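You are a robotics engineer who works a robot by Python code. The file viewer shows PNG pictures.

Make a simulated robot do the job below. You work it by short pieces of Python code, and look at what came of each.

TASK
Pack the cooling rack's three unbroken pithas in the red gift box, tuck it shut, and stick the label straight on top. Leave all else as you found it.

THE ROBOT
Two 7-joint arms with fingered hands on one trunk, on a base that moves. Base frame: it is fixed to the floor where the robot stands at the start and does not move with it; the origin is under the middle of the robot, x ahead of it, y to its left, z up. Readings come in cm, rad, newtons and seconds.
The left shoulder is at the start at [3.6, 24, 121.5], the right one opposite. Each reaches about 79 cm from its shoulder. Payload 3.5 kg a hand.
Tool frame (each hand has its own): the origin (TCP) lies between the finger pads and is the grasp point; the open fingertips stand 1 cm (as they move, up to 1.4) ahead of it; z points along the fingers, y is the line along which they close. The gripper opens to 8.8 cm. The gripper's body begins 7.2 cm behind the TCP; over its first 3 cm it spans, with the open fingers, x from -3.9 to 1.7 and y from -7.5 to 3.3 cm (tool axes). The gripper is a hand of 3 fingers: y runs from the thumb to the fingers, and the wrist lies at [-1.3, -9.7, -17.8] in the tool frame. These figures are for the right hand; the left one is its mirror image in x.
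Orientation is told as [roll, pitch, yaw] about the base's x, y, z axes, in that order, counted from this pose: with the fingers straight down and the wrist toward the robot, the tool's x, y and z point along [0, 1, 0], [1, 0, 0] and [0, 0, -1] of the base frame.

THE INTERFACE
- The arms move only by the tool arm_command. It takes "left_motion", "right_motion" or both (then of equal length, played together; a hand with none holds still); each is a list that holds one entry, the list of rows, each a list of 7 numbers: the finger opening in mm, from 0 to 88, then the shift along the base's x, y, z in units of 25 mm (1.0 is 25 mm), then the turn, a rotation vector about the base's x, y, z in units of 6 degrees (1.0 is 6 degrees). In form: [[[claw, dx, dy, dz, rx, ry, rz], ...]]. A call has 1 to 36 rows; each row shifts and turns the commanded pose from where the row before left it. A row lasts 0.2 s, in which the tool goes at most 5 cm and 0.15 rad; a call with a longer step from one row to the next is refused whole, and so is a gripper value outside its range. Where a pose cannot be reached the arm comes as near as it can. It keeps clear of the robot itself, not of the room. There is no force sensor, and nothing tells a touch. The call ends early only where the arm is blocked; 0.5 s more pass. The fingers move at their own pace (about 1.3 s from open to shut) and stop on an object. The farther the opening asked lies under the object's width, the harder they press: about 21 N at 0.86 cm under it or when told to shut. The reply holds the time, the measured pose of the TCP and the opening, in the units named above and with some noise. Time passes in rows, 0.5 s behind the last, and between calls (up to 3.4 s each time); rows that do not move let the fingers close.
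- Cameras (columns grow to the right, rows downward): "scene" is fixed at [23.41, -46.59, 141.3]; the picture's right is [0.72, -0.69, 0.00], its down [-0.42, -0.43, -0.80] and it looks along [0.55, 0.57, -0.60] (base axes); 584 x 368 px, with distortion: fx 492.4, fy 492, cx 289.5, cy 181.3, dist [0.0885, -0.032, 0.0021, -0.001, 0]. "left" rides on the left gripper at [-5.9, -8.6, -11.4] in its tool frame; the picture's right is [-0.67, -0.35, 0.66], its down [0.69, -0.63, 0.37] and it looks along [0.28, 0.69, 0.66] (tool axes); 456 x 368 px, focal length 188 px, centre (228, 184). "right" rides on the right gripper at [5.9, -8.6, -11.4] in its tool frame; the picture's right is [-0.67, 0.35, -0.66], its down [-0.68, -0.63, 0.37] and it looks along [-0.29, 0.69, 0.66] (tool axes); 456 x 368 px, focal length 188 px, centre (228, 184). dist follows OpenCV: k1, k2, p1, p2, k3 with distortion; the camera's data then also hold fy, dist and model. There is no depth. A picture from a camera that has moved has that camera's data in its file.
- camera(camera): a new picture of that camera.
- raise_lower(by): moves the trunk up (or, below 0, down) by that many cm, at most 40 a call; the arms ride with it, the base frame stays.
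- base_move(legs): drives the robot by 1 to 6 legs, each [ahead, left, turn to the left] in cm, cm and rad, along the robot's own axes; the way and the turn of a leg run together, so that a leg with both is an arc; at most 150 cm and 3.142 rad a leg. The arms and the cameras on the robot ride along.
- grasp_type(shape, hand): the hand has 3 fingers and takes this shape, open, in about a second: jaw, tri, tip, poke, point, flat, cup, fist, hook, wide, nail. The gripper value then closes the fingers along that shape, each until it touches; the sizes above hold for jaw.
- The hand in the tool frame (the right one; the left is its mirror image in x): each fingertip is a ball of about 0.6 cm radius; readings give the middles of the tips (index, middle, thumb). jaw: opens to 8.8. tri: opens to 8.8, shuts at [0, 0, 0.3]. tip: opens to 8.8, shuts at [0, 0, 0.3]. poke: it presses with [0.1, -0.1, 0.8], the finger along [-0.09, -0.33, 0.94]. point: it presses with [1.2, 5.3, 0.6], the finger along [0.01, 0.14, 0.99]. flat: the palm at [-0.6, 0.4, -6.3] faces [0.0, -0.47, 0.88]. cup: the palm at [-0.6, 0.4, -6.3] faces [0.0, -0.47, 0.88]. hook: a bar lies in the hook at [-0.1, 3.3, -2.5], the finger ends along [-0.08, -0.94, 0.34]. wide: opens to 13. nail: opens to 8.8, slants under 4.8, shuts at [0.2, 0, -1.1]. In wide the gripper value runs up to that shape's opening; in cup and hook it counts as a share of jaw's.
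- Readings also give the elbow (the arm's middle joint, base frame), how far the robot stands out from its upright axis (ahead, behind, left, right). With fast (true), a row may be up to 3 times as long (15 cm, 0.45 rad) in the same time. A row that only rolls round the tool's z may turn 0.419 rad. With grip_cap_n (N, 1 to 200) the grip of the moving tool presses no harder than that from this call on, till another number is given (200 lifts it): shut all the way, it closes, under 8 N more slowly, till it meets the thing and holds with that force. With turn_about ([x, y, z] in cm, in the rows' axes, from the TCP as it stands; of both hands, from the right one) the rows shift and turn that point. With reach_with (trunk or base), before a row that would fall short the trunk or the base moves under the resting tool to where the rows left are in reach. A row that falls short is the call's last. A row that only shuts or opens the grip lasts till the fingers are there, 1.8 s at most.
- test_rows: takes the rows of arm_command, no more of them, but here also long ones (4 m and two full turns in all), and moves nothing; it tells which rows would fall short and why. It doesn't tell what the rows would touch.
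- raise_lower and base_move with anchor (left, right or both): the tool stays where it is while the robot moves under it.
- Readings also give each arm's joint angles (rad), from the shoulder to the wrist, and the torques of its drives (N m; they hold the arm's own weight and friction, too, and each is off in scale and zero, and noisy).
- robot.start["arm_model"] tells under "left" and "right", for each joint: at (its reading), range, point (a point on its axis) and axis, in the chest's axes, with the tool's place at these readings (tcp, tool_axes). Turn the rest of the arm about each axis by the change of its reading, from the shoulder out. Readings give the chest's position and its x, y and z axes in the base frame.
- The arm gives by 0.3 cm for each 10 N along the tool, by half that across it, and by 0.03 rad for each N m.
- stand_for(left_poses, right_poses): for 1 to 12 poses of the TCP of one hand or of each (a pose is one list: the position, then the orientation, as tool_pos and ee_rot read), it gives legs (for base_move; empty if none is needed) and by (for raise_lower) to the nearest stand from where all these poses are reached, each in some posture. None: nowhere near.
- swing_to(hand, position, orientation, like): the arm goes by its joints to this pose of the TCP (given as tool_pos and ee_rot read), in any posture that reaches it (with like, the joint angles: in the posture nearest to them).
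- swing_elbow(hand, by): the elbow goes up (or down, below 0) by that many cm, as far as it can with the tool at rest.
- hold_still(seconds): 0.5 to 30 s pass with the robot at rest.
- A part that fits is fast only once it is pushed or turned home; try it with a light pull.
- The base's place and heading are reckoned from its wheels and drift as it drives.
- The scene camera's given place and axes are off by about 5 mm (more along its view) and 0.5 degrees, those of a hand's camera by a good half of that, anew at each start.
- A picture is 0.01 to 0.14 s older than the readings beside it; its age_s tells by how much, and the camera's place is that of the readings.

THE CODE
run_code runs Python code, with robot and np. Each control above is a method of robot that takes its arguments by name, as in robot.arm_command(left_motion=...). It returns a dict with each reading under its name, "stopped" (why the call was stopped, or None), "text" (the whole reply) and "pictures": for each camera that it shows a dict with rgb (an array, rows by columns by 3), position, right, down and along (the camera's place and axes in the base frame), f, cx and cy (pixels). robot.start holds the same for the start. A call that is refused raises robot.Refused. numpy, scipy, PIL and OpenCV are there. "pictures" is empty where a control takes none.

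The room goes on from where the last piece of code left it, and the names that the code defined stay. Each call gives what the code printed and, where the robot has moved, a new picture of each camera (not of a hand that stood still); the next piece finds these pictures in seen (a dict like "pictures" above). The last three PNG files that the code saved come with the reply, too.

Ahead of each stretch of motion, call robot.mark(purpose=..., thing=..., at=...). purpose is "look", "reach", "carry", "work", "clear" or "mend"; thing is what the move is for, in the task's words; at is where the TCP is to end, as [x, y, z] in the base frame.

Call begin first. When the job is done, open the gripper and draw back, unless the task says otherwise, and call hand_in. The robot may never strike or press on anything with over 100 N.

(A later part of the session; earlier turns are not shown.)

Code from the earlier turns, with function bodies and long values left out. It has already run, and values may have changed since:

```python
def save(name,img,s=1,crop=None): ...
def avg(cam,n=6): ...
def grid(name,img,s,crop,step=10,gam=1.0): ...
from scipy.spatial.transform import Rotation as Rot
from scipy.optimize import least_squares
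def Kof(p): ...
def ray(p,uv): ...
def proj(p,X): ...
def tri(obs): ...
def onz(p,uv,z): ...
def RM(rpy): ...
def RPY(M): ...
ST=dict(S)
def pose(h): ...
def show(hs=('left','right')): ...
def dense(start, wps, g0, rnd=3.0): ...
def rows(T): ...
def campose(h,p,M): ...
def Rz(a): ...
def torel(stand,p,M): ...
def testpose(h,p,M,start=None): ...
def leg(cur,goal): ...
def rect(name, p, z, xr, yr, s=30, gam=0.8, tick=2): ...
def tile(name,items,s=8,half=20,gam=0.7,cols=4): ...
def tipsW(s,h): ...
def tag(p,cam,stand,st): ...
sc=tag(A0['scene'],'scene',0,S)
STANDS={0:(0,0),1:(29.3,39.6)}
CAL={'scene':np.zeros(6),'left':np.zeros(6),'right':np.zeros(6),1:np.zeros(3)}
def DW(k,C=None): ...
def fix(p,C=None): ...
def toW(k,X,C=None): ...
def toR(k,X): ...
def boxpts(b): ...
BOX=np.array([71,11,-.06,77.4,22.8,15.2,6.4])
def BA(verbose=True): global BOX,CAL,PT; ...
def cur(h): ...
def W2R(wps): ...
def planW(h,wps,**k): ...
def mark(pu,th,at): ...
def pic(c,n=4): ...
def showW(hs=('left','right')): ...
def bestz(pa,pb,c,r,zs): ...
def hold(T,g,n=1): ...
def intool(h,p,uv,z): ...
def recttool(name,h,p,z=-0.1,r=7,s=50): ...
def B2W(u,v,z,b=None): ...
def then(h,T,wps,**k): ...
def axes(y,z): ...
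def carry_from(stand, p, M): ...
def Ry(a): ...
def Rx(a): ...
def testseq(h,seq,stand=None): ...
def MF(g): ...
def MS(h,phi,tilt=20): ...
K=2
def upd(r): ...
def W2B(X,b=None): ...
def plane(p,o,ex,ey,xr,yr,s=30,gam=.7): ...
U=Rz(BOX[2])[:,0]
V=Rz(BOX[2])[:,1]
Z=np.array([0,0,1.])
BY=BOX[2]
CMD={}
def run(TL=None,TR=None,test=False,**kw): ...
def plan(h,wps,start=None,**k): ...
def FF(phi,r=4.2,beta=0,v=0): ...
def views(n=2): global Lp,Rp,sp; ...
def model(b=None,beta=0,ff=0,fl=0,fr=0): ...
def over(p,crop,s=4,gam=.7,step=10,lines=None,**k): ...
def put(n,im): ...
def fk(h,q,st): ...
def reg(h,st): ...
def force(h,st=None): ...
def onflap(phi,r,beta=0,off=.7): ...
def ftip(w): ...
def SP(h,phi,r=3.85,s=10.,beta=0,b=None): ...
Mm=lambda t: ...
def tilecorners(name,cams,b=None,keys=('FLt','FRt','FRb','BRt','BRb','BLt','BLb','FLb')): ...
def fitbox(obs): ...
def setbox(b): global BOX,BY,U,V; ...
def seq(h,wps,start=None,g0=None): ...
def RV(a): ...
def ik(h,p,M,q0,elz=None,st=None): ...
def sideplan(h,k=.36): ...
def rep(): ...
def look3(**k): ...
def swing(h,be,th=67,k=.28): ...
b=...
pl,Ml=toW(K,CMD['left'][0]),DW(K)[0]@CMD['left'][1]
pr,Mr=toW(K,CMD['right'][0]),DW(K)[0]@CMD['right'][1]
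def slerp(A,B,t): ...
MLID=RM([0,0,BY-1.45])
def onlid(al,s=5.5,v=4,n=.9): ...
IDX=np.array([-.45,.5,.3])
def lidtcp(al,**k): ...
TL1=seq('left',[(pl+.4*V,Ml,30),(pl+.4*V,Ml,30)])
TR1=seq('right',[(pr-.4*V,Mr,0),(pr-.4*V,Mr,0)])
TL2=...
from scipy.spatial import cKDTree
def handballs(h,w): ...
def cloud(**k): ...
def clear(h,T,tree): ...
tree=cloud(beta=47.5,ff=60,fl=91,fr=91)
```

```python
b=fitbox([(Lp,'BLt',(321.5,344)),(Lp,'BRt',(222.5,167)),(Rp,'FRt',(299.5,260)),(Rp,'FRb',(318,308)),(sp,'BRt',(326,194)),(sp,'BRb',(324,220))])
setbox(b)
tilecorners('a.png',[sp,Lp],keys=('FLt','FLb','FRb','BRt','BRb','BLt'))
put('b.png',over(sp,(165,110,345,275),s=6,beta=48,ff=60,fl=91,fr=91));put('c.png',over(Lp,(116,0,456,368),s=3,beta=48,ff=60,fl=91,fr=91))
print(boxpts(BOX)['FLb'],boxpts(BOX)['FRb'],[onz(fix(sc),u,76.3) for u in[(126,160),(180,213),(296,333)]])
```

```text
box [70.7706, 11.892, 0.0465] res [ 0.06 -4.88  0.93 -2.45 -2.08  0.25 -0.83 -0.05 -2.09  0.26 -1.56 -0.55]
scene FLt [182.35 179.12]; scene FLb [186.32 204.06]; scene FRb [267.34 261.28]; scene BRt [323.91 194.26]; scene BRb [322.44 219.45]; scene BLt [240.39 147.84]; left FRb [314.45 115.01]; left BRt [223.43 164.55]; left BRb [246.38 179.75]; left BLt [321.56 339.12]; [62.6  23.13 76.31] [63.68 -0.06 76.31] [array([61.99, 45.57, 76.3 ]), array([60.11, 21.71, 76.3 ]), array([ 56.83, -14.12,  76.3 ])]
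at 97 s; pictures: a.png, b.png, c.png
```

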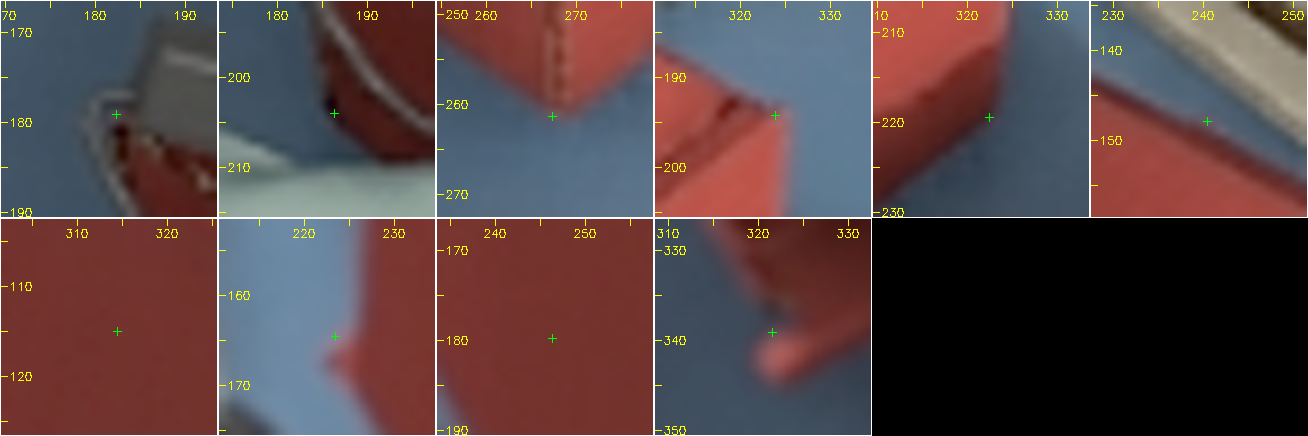

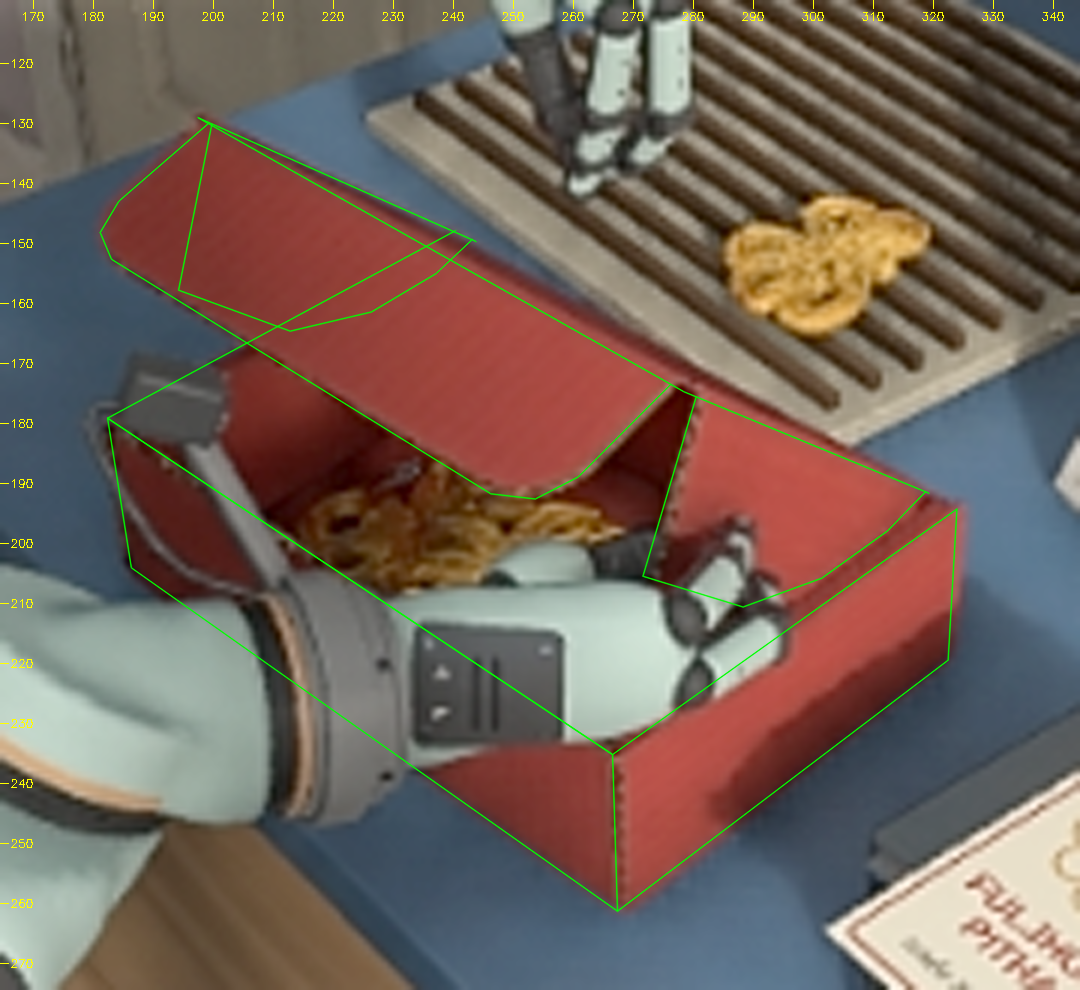

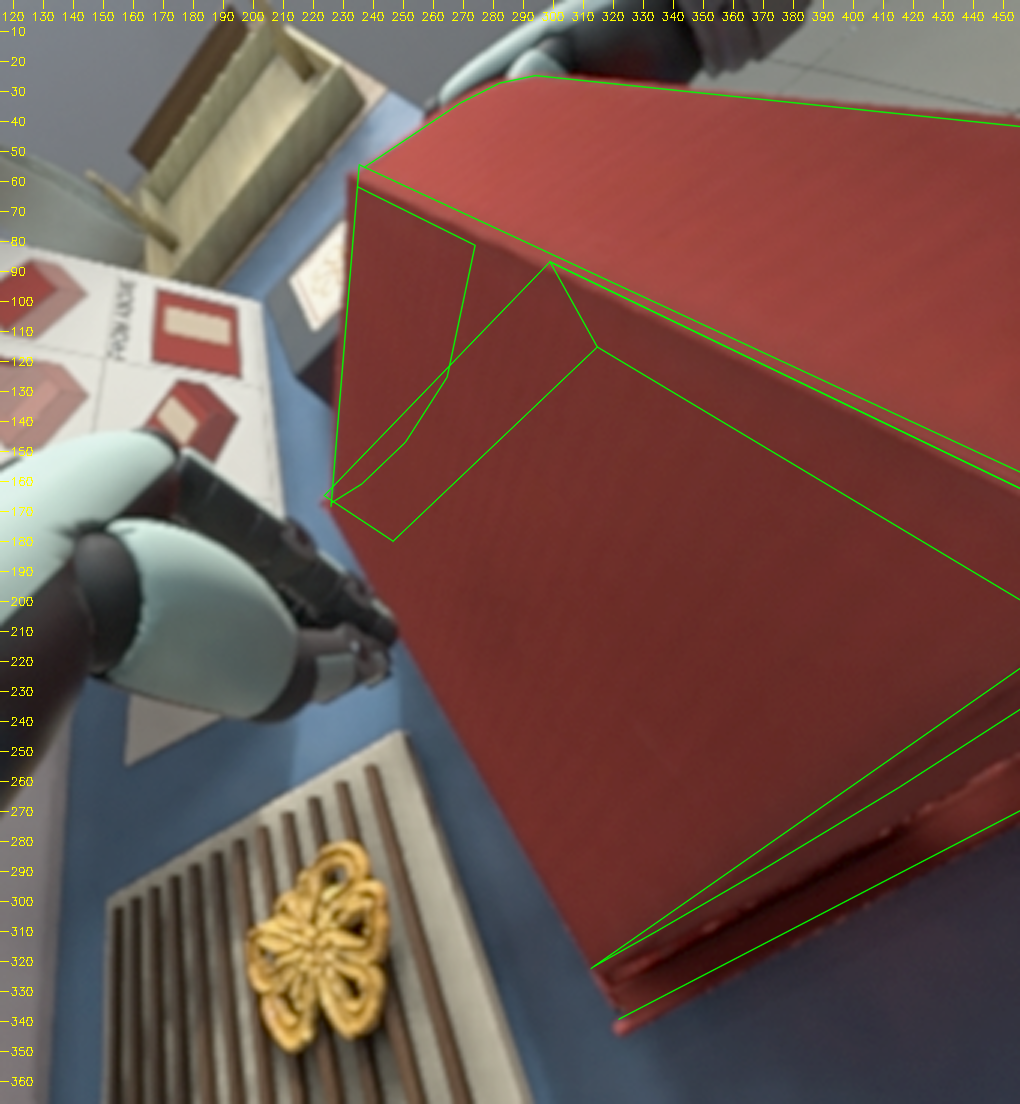

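```python
b=BOX.copy();b[:2]+=[.1,-.05];setbox(b)
SL,VL=6.0,2.5
def lidtcp(al,s=None,v=None,n=.9): return onlid(al,SL if s is None else s,VL if v is None else v,n)-MLID@IDX
def onff(al,dr,r,v=2.5,off=.9):
    a=np.radians(al);d=np.radians(dr)
    A=14.85*np.cos(a)+r*np.cos(d)-off*np.sin(d);z=14.85*np.sin(a)+r*np.sin(d)+off*np.cos(d)
    return B2W(7.6-A,v,82.7+z)
pr,Mr=toW(K,CMD['right'][0]),DW(K)[0]@CMD['right'][1]
for g,yw in[(55,0),(50,20),(50,35),(45,50)]:
    MP=Rz(np.radians(yw))@MF(g);tp=lambda X:X-MP@np.array([-.9 if yw>10 else -.2,3.05,.3])
    TR=planW('right',[(pr-5.5*U+.6*Z,Mr,30),(pr-9*U+1.5*Z,slerp(Mr,MP,.3),40),(tp(onff(27,-33,4.5,off=3.5)),MP,50),(tp(onff(27,-33,4.5)),MP,50),(tp(onff(22,-92,4.3)),MP,50)],v=3,w=.13,rnd=1.5)
    print(g,yw,len(TR),robot.test_rows(right_motion=[rows(TR)])['text'].split('\n')[0])
```

```text
55 0 17 every row is in reach
50 20 18 every row is in reach
50 35 20 every row is in reach
45 50 21 every row is in reach
at 97 s; pictures: scene
```

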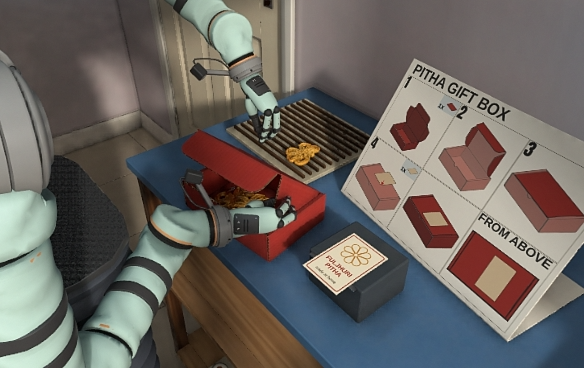

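```python
MP=Rz(np.radians(5))@MF(53);FT=np.array([-.2,3.05,.3]);tp=lambda X:X-MP@FT
mark('work','lid of the gift box',lidtcp(41))
TL=planW('left',[(lidtcp(42)+[0,0,1.2],MLID,0)],v=1.5);TL=then('left',TL,[(lidtcp(41),MLID,0)],v=.7)
run(TL);print('left F',force('left')[0],'right F',force('right')[0])
TR=seq('right',[(pr,Mr,30),(pr,Mr,30)])
TR=then('right',TR,[(pr-5.5*U+.6*Z,Mr,30),(pr-9.5*U+1.5*Z+1.5*V,slerp(Mr,MP,.3),40),(tp(onff(27,-33,4.5,off=3))-3.5*U,MP,50)],v=2.6,w=.13,rnd=1.5)
clear('right',TR,cloud(beta=48,ff=60,fl=90,fr=90))
```

```text
left F [-1.43  0.19 -2.5 ] right F [ 2.79 -0.37 -2.57]
right ['thumb -0.1', 'thumb 1.2', 'thumb 1.2', 'thumb 1.3', 'ftip 1.4', 'ftip 2.4', 'ftip 2.9', 'ftip 2.5', 'ftip 2.4', 'ftip 2.2', 'ftip 2.4', 'ftip 2.8', 'ftip 3.3', 'ftip 3.8', 'ftip 4.3', 'ftip 4.8', 'ftip 5.2', 'ftip 5.3']
at 99 s; pictures: scene, left
```

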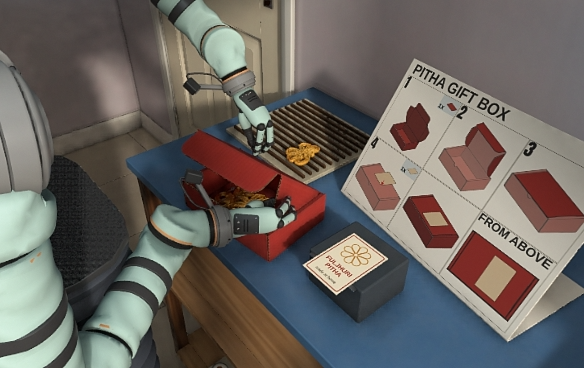

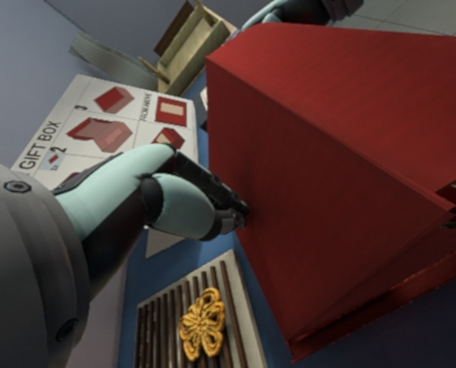

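```python
r=run(None,TR,test=True)
if 'every row' in r['text']:
    mark('reach','front flap of the gift box',tp(onff(27,-33,4.5)))
    run(None,TR,grip_cap_n=25);rep()
def look3(n=3,**k):
    views(n);put('a.png',over(sp,(150,100,370,290),s=5,**k));put('b.png',over(Rp,(0,0,400,368),s=2.5,step=20,**k));put('c.png',over(Lp,(116,0,456,368),s=2.5,step=20,**k))
look3(beta=48,ff=60,fl=90,fr=90)
```

```text
every row is in reach
right fingertips at the last pose, as now bent (base frame): [[53.8, 13.6, 87.4], [53.8, 12.2, 87.5], [53.1, 13.0, 86.5]]
left at [ 4.05  2.94 87.76] cmd [ 4.11  3.   87.62] tips [[-0.61, 0.26, 0.23], [0.85, 0.12, 0.28], [0.1, -0.33, 0.22]] F [-1.4   0.8   0.06] q [1.649, 0.649, -2.044, 1.497, -0.672, 0.358, 2.004] elb [63.6, 42.85, 124.55]
right at [-16.85   2.47  87.32] cmd [-16.62   2.52  87.25] tips [[0.49, 3.15, 0.34], [-0.96, 3.15, 0.35], [0.06, -3.11, 0.26]] F [-0.01  1.22  0.2 ] q [0.061, 0.422, -1.4, 2.005, -1.101, -1.443, 1.972] elb [26.78, -18.64, 92.79]
at 105 s; pictures: scene, right, a.png, b.png, c.png
```

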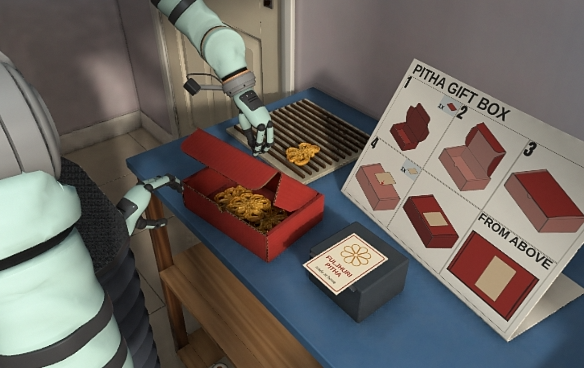

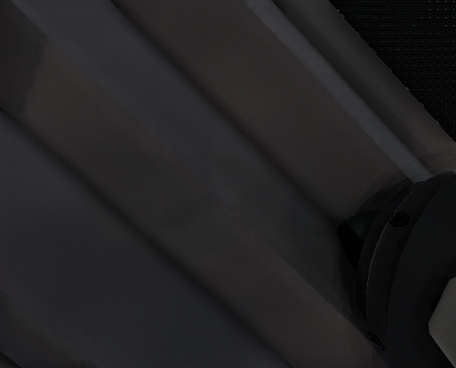

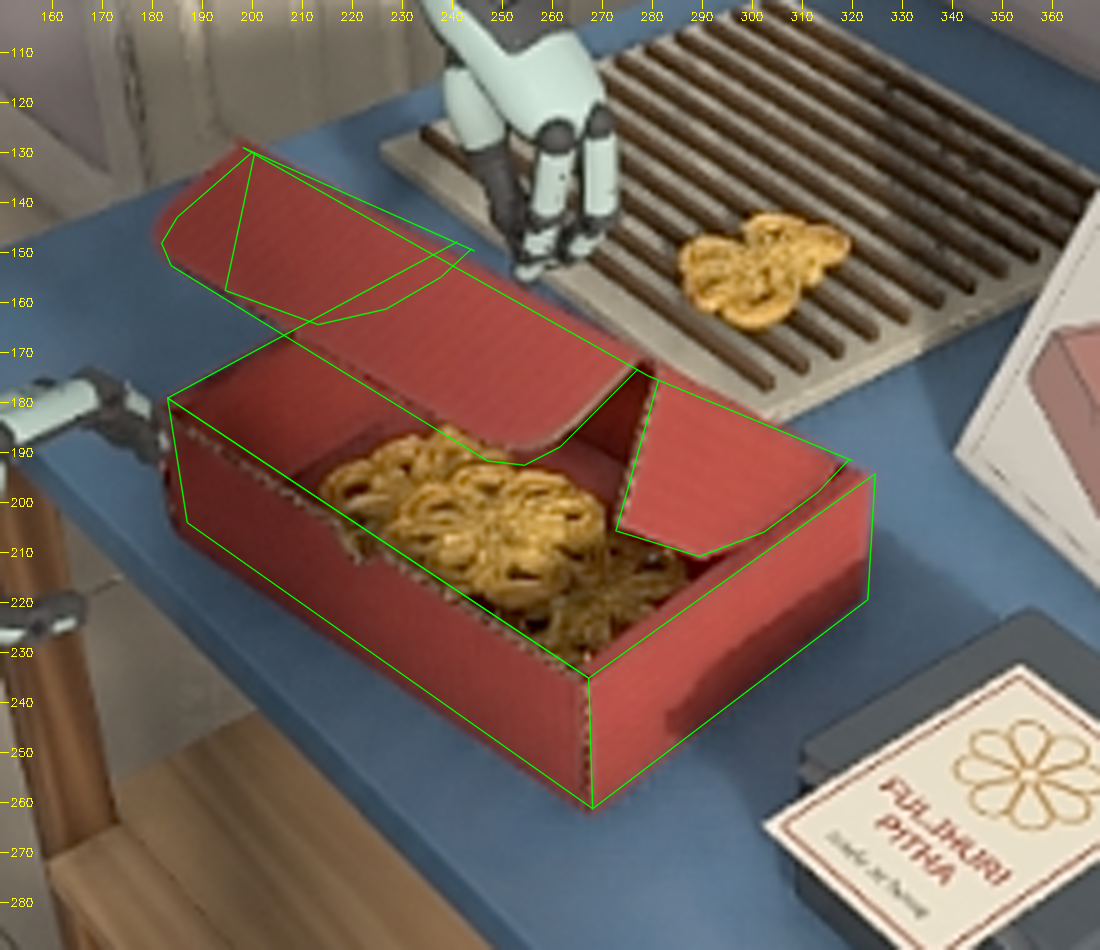

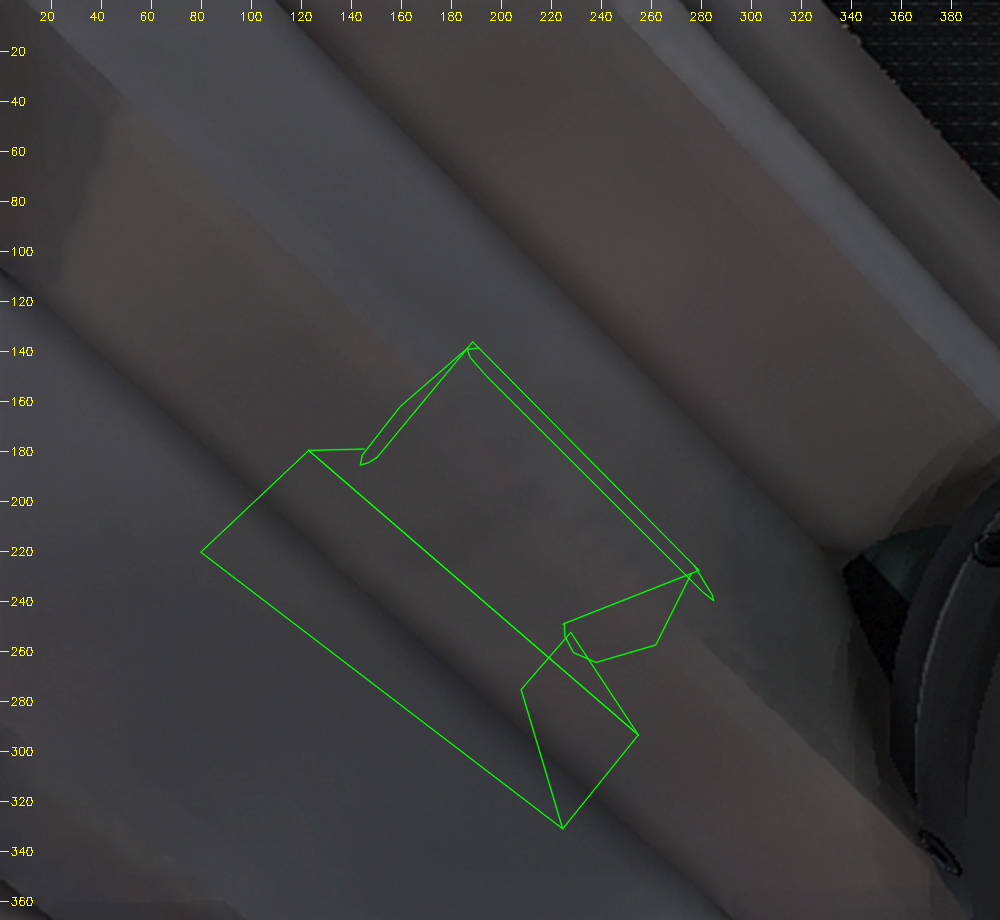

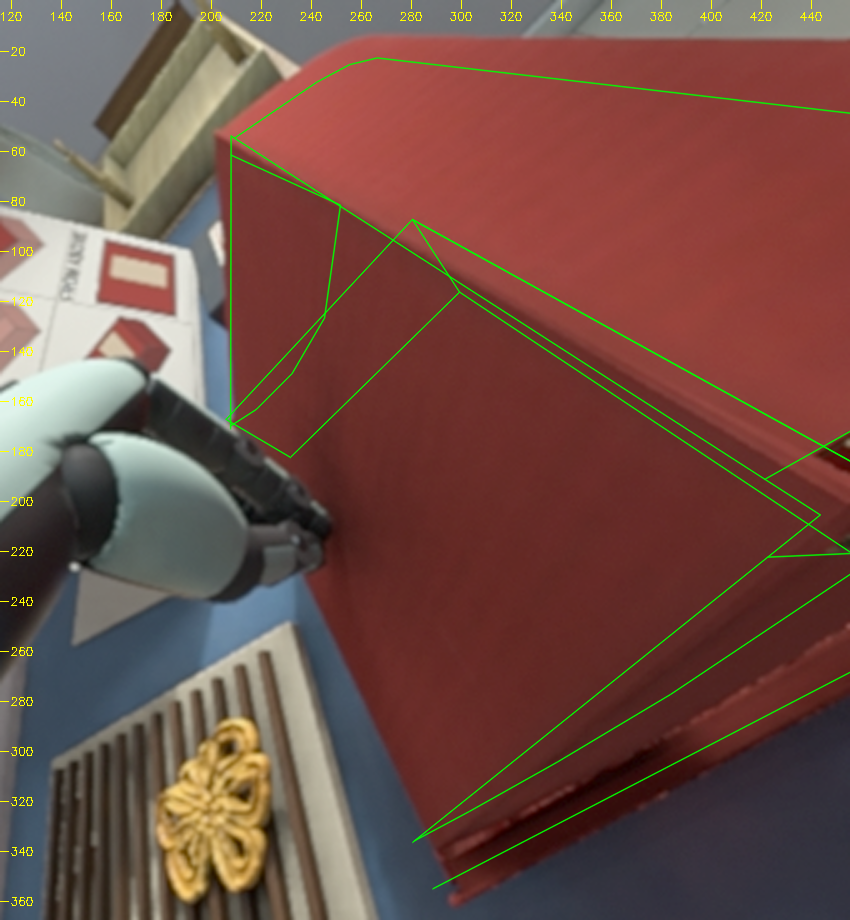

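```python
mark('mend','room for the right hand in front of the box',cur('right')[0])
r=upd(robot.base_move(legs=[[-8,0,0]],anchor='both'));CMD.clear();show(());rep()
look3(beta=47,ff=58,fl=90,fr=90)
```

```text
base [18.44, 16.02, -0.087] chest [18.01, 16.09, 121.47] t 107.2
left at [ 4.54  2.91 87.63] cmd None tips [[-0.61, 0.26, 0.23], [0.85, 0.12, 0.28], [0.1, -0.33, 0.22]] F [-0.51  1.04  0.03] q [1.539, 0.504, -1.906, 1.009, -0.677, 0.728, 1.723] elb [55.88, 40.05, 119.96]
right at [-16.49   2.45  87.25] cmd None tips [[0.49, 3.15, 0.34], [-0.96, 3.15, 0.35], [0.06, -3.11, 0.26]] F [-1.93  0.27  0.66] q [0.204, 0.405, -1.264, 1.934, -0.962, -1.33, 1.941] elb [24.16, -17.68, 92.68]
at 107 s; pictures: scene, a.png, b.png, c.png
```

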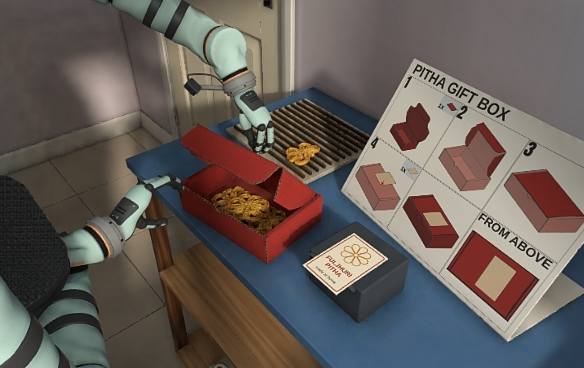

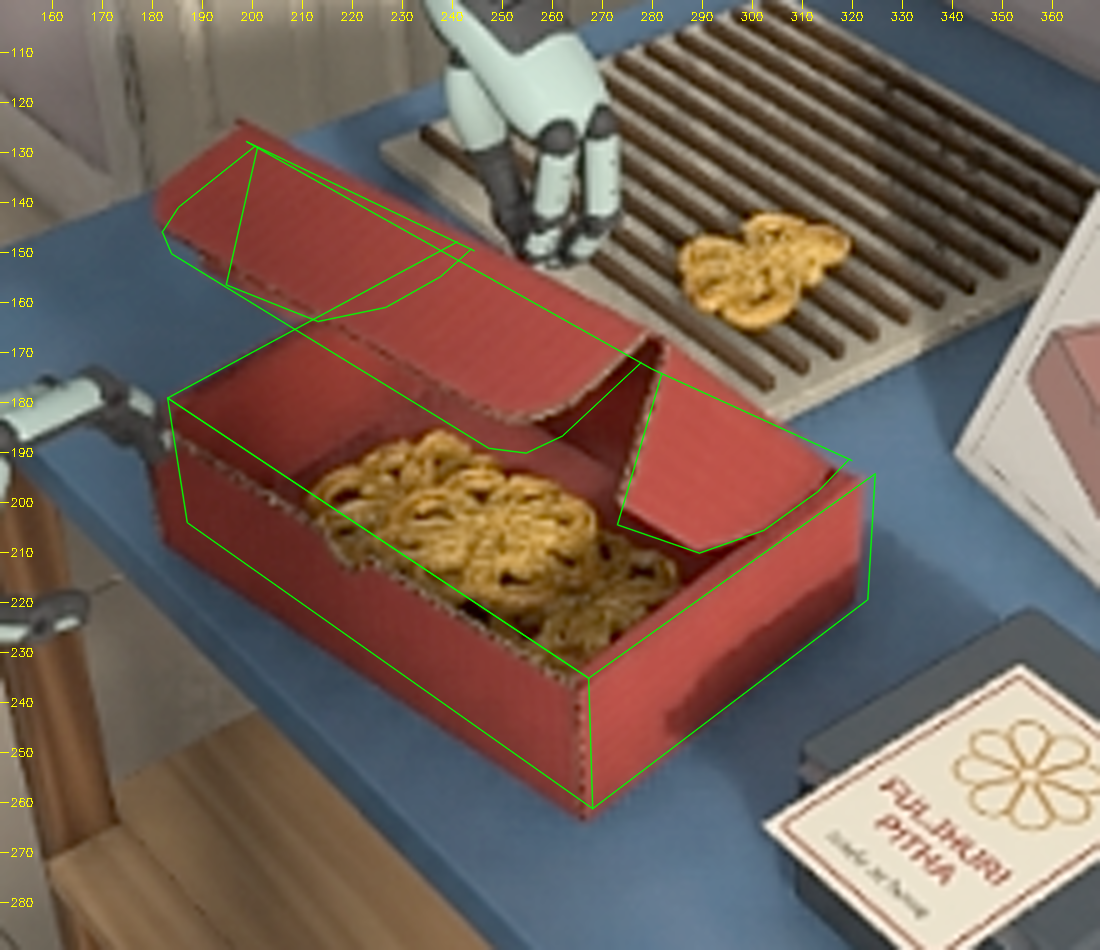

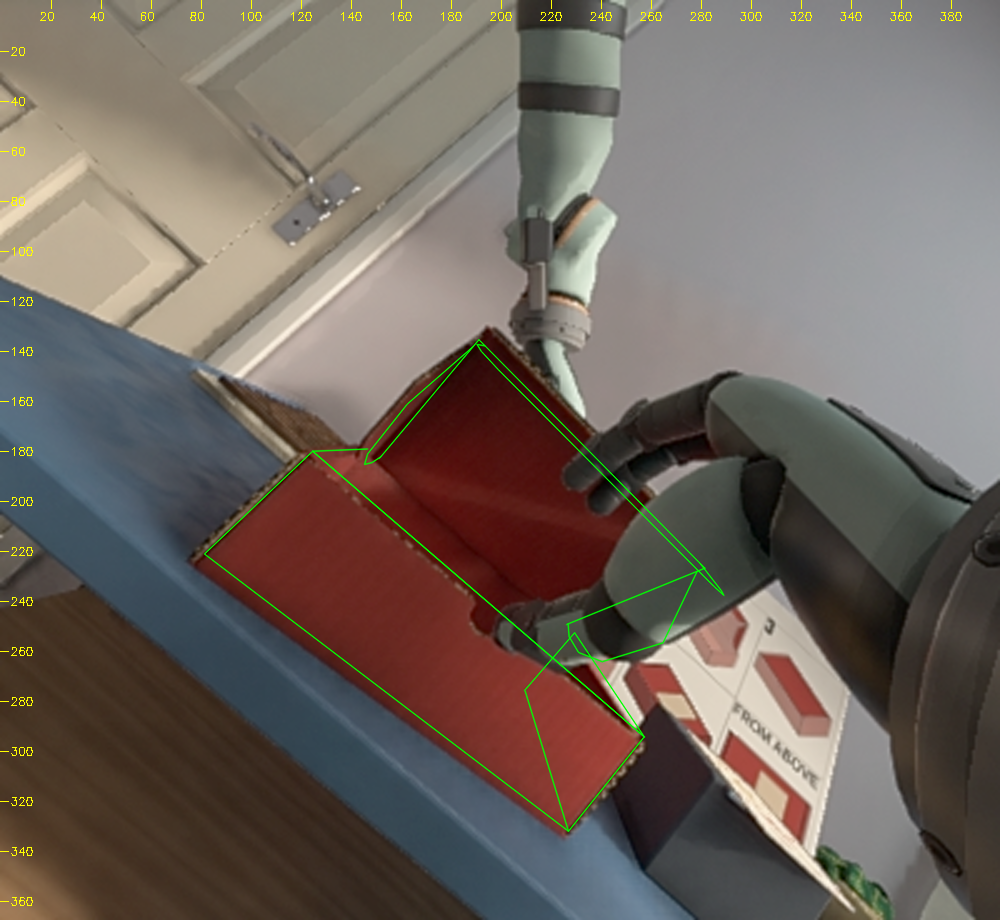

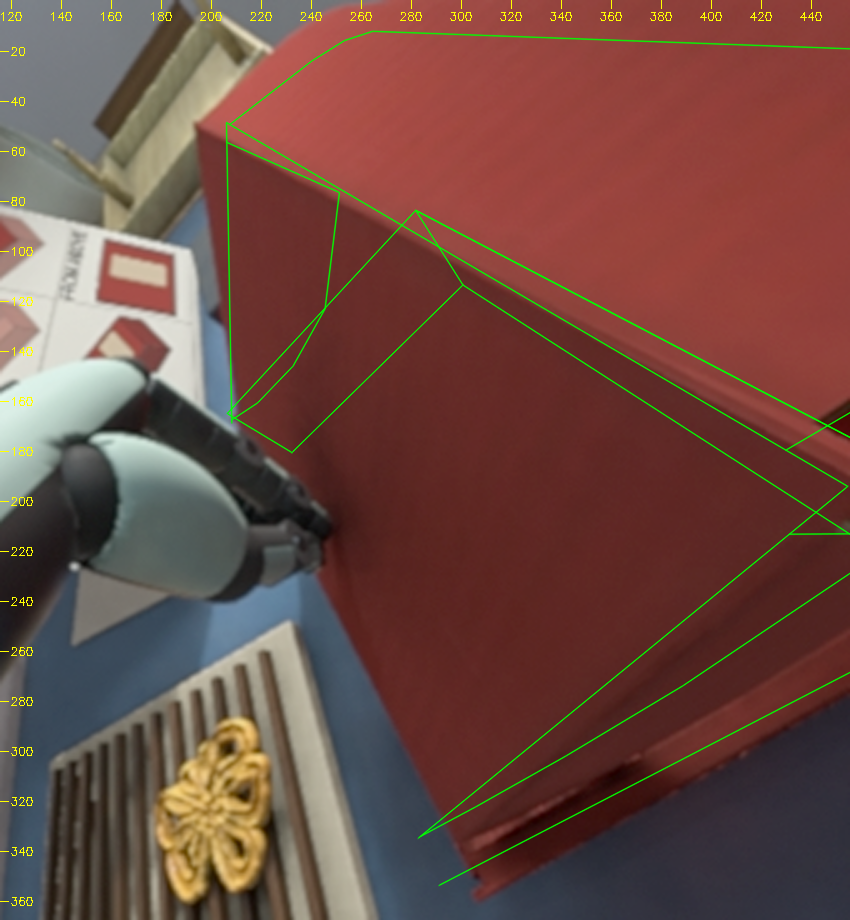

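```python
STANDS[3]=STANDS[2];CAL[3]=CAL[2]+np.array([-.42,0.0,0]);K=3
views(4)
grid('a.png',sp['rgb'],6,(165,110,345,275),gam=.7);grid('b.png',Rp['rgb'],5,(60,115,300,350),gam=.6)
```

```text
at 107 s; pictures: a.png, b.png
```

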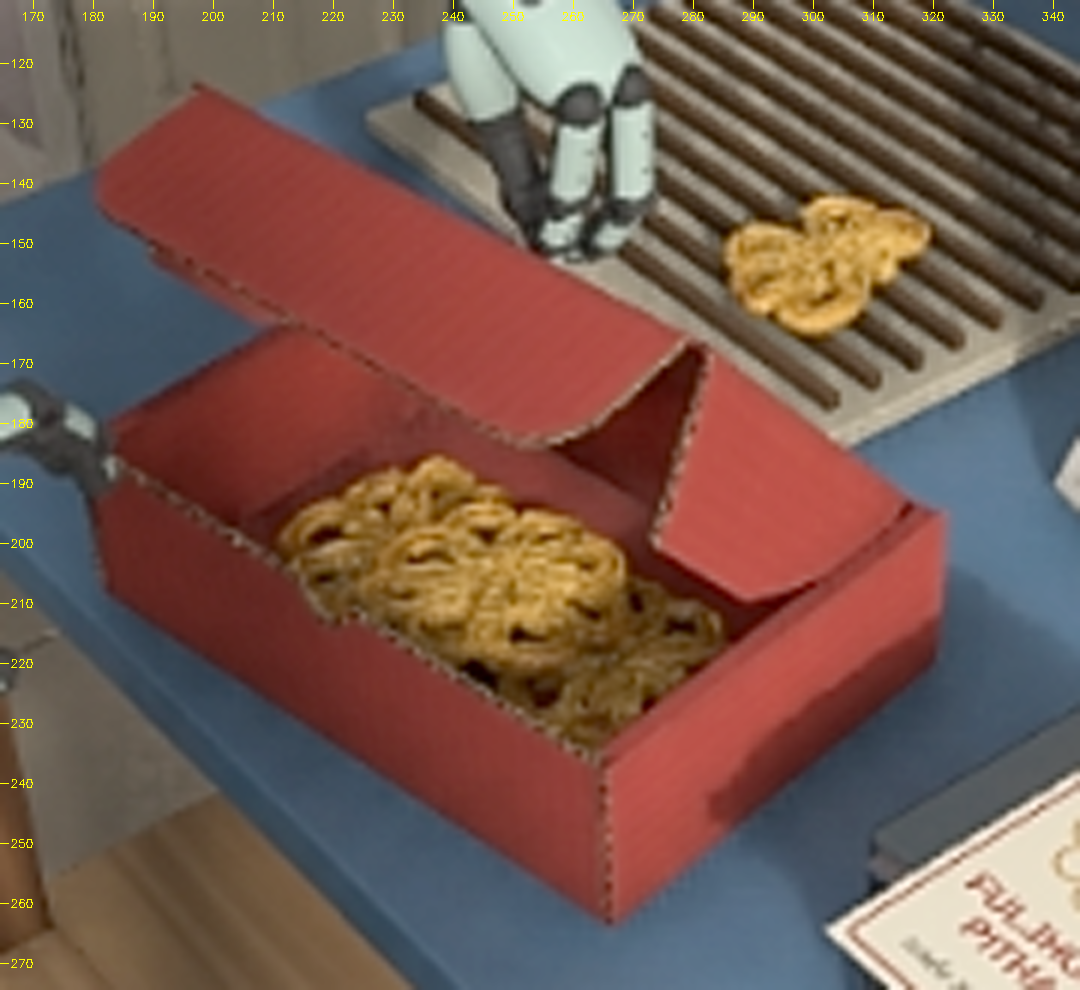

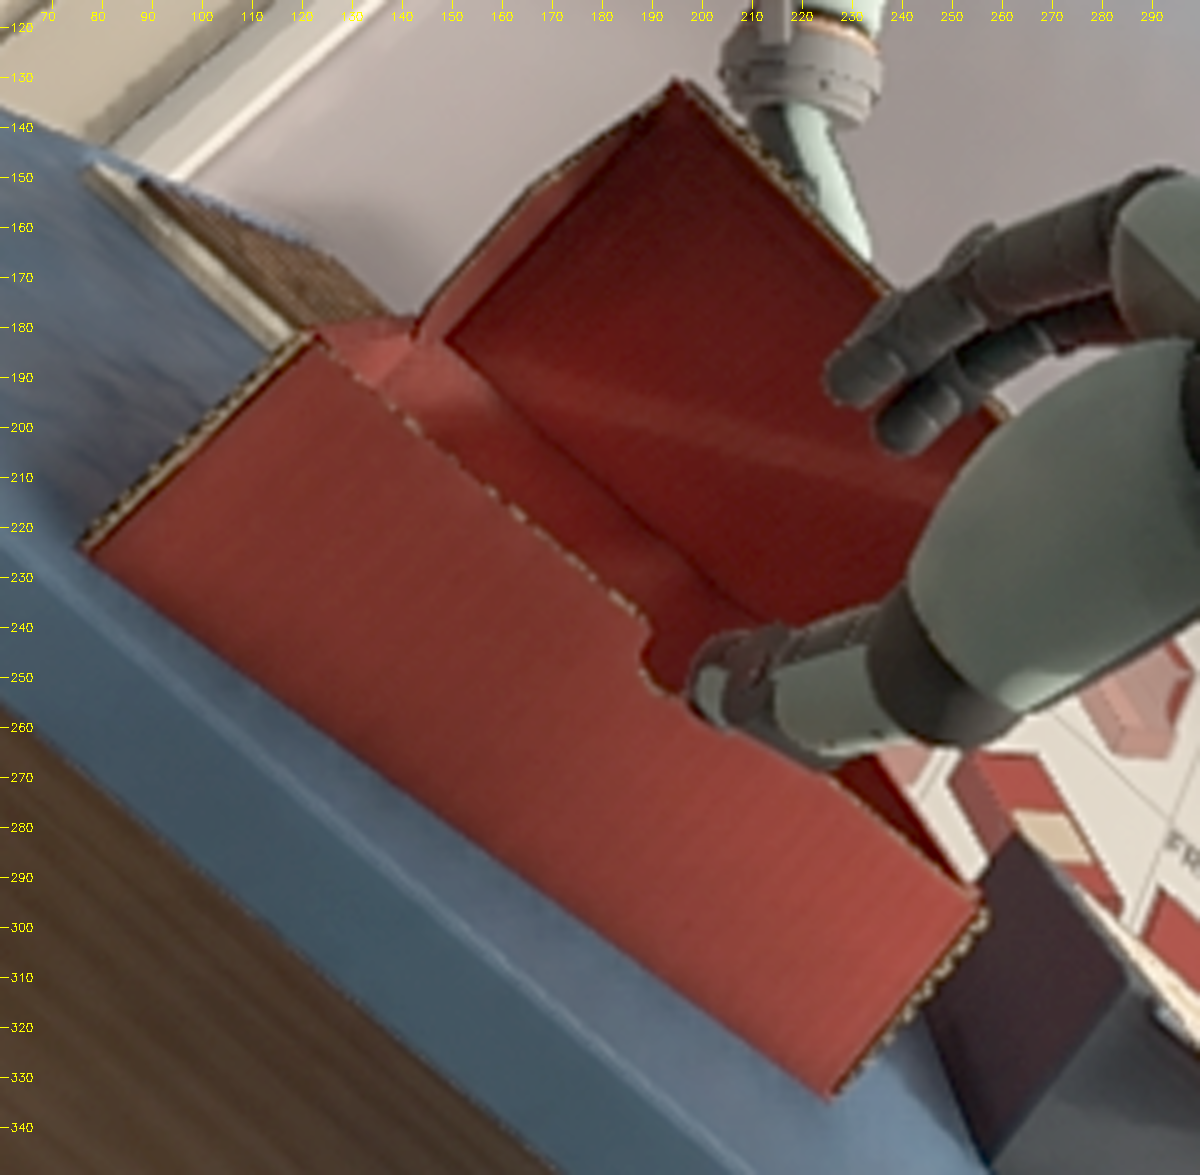

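```python
setbox(fitbox([(sp,'FRb',(266.3,263.7)),(sp,'FLb',(182.3,208)),(sp,'BRt',(322.5,195)),(sp,'BRb',(320.7,220)),(Rp,'FLb',(75.5,224)),(Rp,'FRb',(226,334.5)),(Rp,'FRt',(257.5,295)),(Rp,'FLt',(120,180))]))
def lidpts(al,dr,b=None):
    a=np.radians(al);d=np.radians(dr);o={}
    for n,v in(('L',1),('R',-1)):
        o['c'+n]=B2W(7.6-14.85*np.cos(a),10.2*v,82.7+14.85*np.sin(a),b)
        o['t'+n]=B2W(7.6-14.85*np.cos(a)-5.55*np.cos(d),8*v,82.7+14.85*np.sin(a)+5.55*np.sin(d),b)
        o['s'+n]=B2W(7.6-12.3*np.cos(a)-5.3*np.sin(a),10.65*v,82.7+12.3*np.sin(a)-5.3*np.cos(a),b)
    return o
def fitlid(obs,x0=(45,-15)):
    o=least_squares(lambda x:np.concatenate([proj(fix(p),lidpts(*x)[k])[0]-u for p,k,u in obs]),x0,loss='soft_l1');print('alpha,dir',o.x,'res',o.fun);return o.x
fitlid([(sp,'cR',(280,167.5)),(sp,'cL',(198,124.5)),(sp,'sR',(273.3,200.5)),(sp,'sL',(190,153)),(sp,'tR',(247,182)),(Rp,'cL',(195.5,131.5))])
print(boxpts(BOX)['FLb'],W2B(toW(K,tipsW(ST,'left'))),W2B(toW(K,tipsW(ST,'right'))))
put('a.png',over(sp,(165,110,345,275),s=6,beta=42.5,ff=58,fl=90,fr=90))
```

```text
box [69.8098, 12.0157, 0.0796] res [-0.92 -0.47 -1.08 -0.63 -2.29 -0.32 -1.82 -0.12  1.25 -0.62  1.36 -1.1   0.42  0.26  2.23  0.26]
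alpha,dir [ 48.34 -12.68] res [-1.09 -0.88 -1.06 -0.17 -1.15 -0.61 -0.68 -0.08 -0.64  0.16  0.83  0.16]
[61.27 22.98 76.31] [[ 4.64  2.29 87.4 ]
 [ 6.1   2.4  87.34]
 [ 5.36  2.86 87.41]] [[-13.64   3.35  89.57]
 [-13.56   1.9   89.56]
 [-17.44   2.75  84.61]]
at 107 s; pictures: a.png
```

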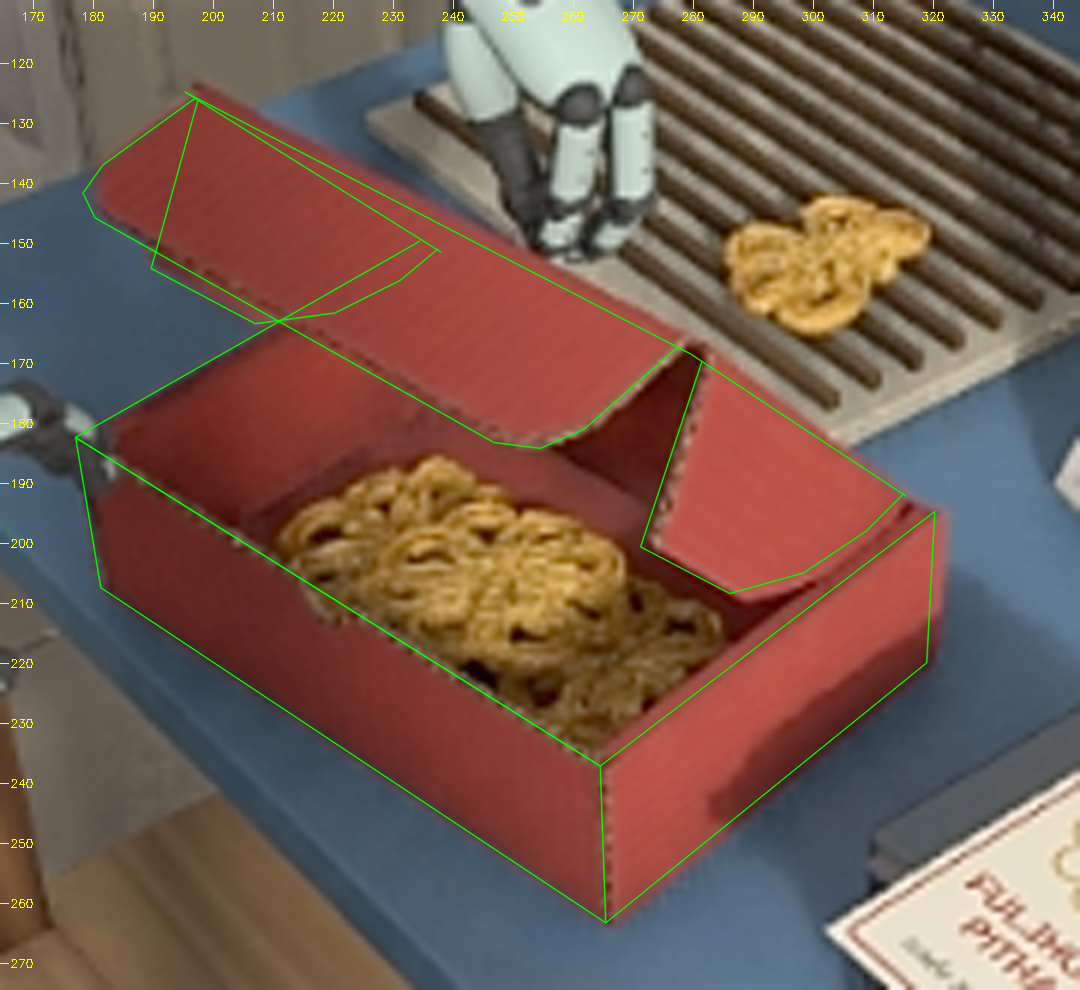

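```python
MLID=cur('left')[1];IDX=np.array(ST['left_fingertips'][0]);SL,VL=5.5,2.3
print(W2B(lidtcp(48.3)),W2B(cur('left')[0]))
MP=Rz(np.radians(8))@MF(53);tp=lambda X:X-MP@FT
TR=planW('right',[(tp(B2W(-11.5,2.3,94.8)),MP,50),(tp(onff(48.3,-12.7,4.7,2.3,2.2)),MP,50)],v=2.5,rnd=2)
TR=then('right',TR,[(tp(onff(48.3,-12.7,4.7,2.3,.9)),MP,50)],v=.8)
clear('right',TR,cloud(beta=41.7,ff=61,fl=90,fr=90))
A1_=[(47.5,-20,4.65),(46,-28,4.55),(44,-36,4.45),(41.5,-44,4.4),(39,-51,4.3),(36,-58,4.25)]
TL=seq('left',[]);TL=TL*len(TR)
TL+=seq('left',[(lidtcp(a),MLID,0) for a,d,r in A1_])[1:];TR+=seq('right',[(tp(onff(a,d,r,2.3)),MP,50) for a,d,r in A1_])[1:]
r=run(TL,TR,test=True)
if 'every row' in r['text']:
    mark('work','front flap of the gift box',tp(onff(36,-58,4.25)))
    run(TL,TR,grip_cap_n=25);rep()
    look3(beta=54,ff=94,fl=90,fr=90)
```

```text
[ 5.23  2.55 87.63] [ 5.26  2.54 87.63]
right ['ftip 6.1', 'ftip 5.2', 'ftip 3.9', 'ftip 2.7', 'ftip 1.8', 'ftip 1.6', 'ftip 1.1', 'ftip 0.7', 'ftip 0.3']
every row is in reach
left fingertips at the last pose, as now bent (base frame): [[72.8, 14.1, 86.6], [74.3, 14.3, 86.6], [73.5, 14.7, 86.7]]
right fingertips at the last pose, as now bent (base frame): [[61.6, 13.9, 88.4], [62.0, 12.5, 88.4], [58.0, 12.5, 83.5]]
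left at [ 4.04  2.38 86.86] cmd [ 4.3   2.55 86.89] tips [[-0.5, -0.17, 0.21], [0.85, 0.12, 0.28], [0.02, 0.19, -0.02]] F [-3.14  0.68 -1.37] q [1.536, 0.517, -1.916, 1.063, -0.677, 0.675, 1.752] elb [56.02, 40.19, 120.06]
right at [-9.83  2.32 86.2 ] cmd [-9.51  2.21 86.05] tips [[0.49, 3.15, 0.34], [-1.06, 2.96, 0.44], [0.02, -3.19, 0.16]] F [ 0.66  1.71 -1.75] q [0.344, 0.422, -1.201, 1.799, -0.929, -1.145, 1.979] elb [28.16, -18.11, 93.92]
at 110 s; pictures: scene, right, left, a.png, b.png, c.png
```

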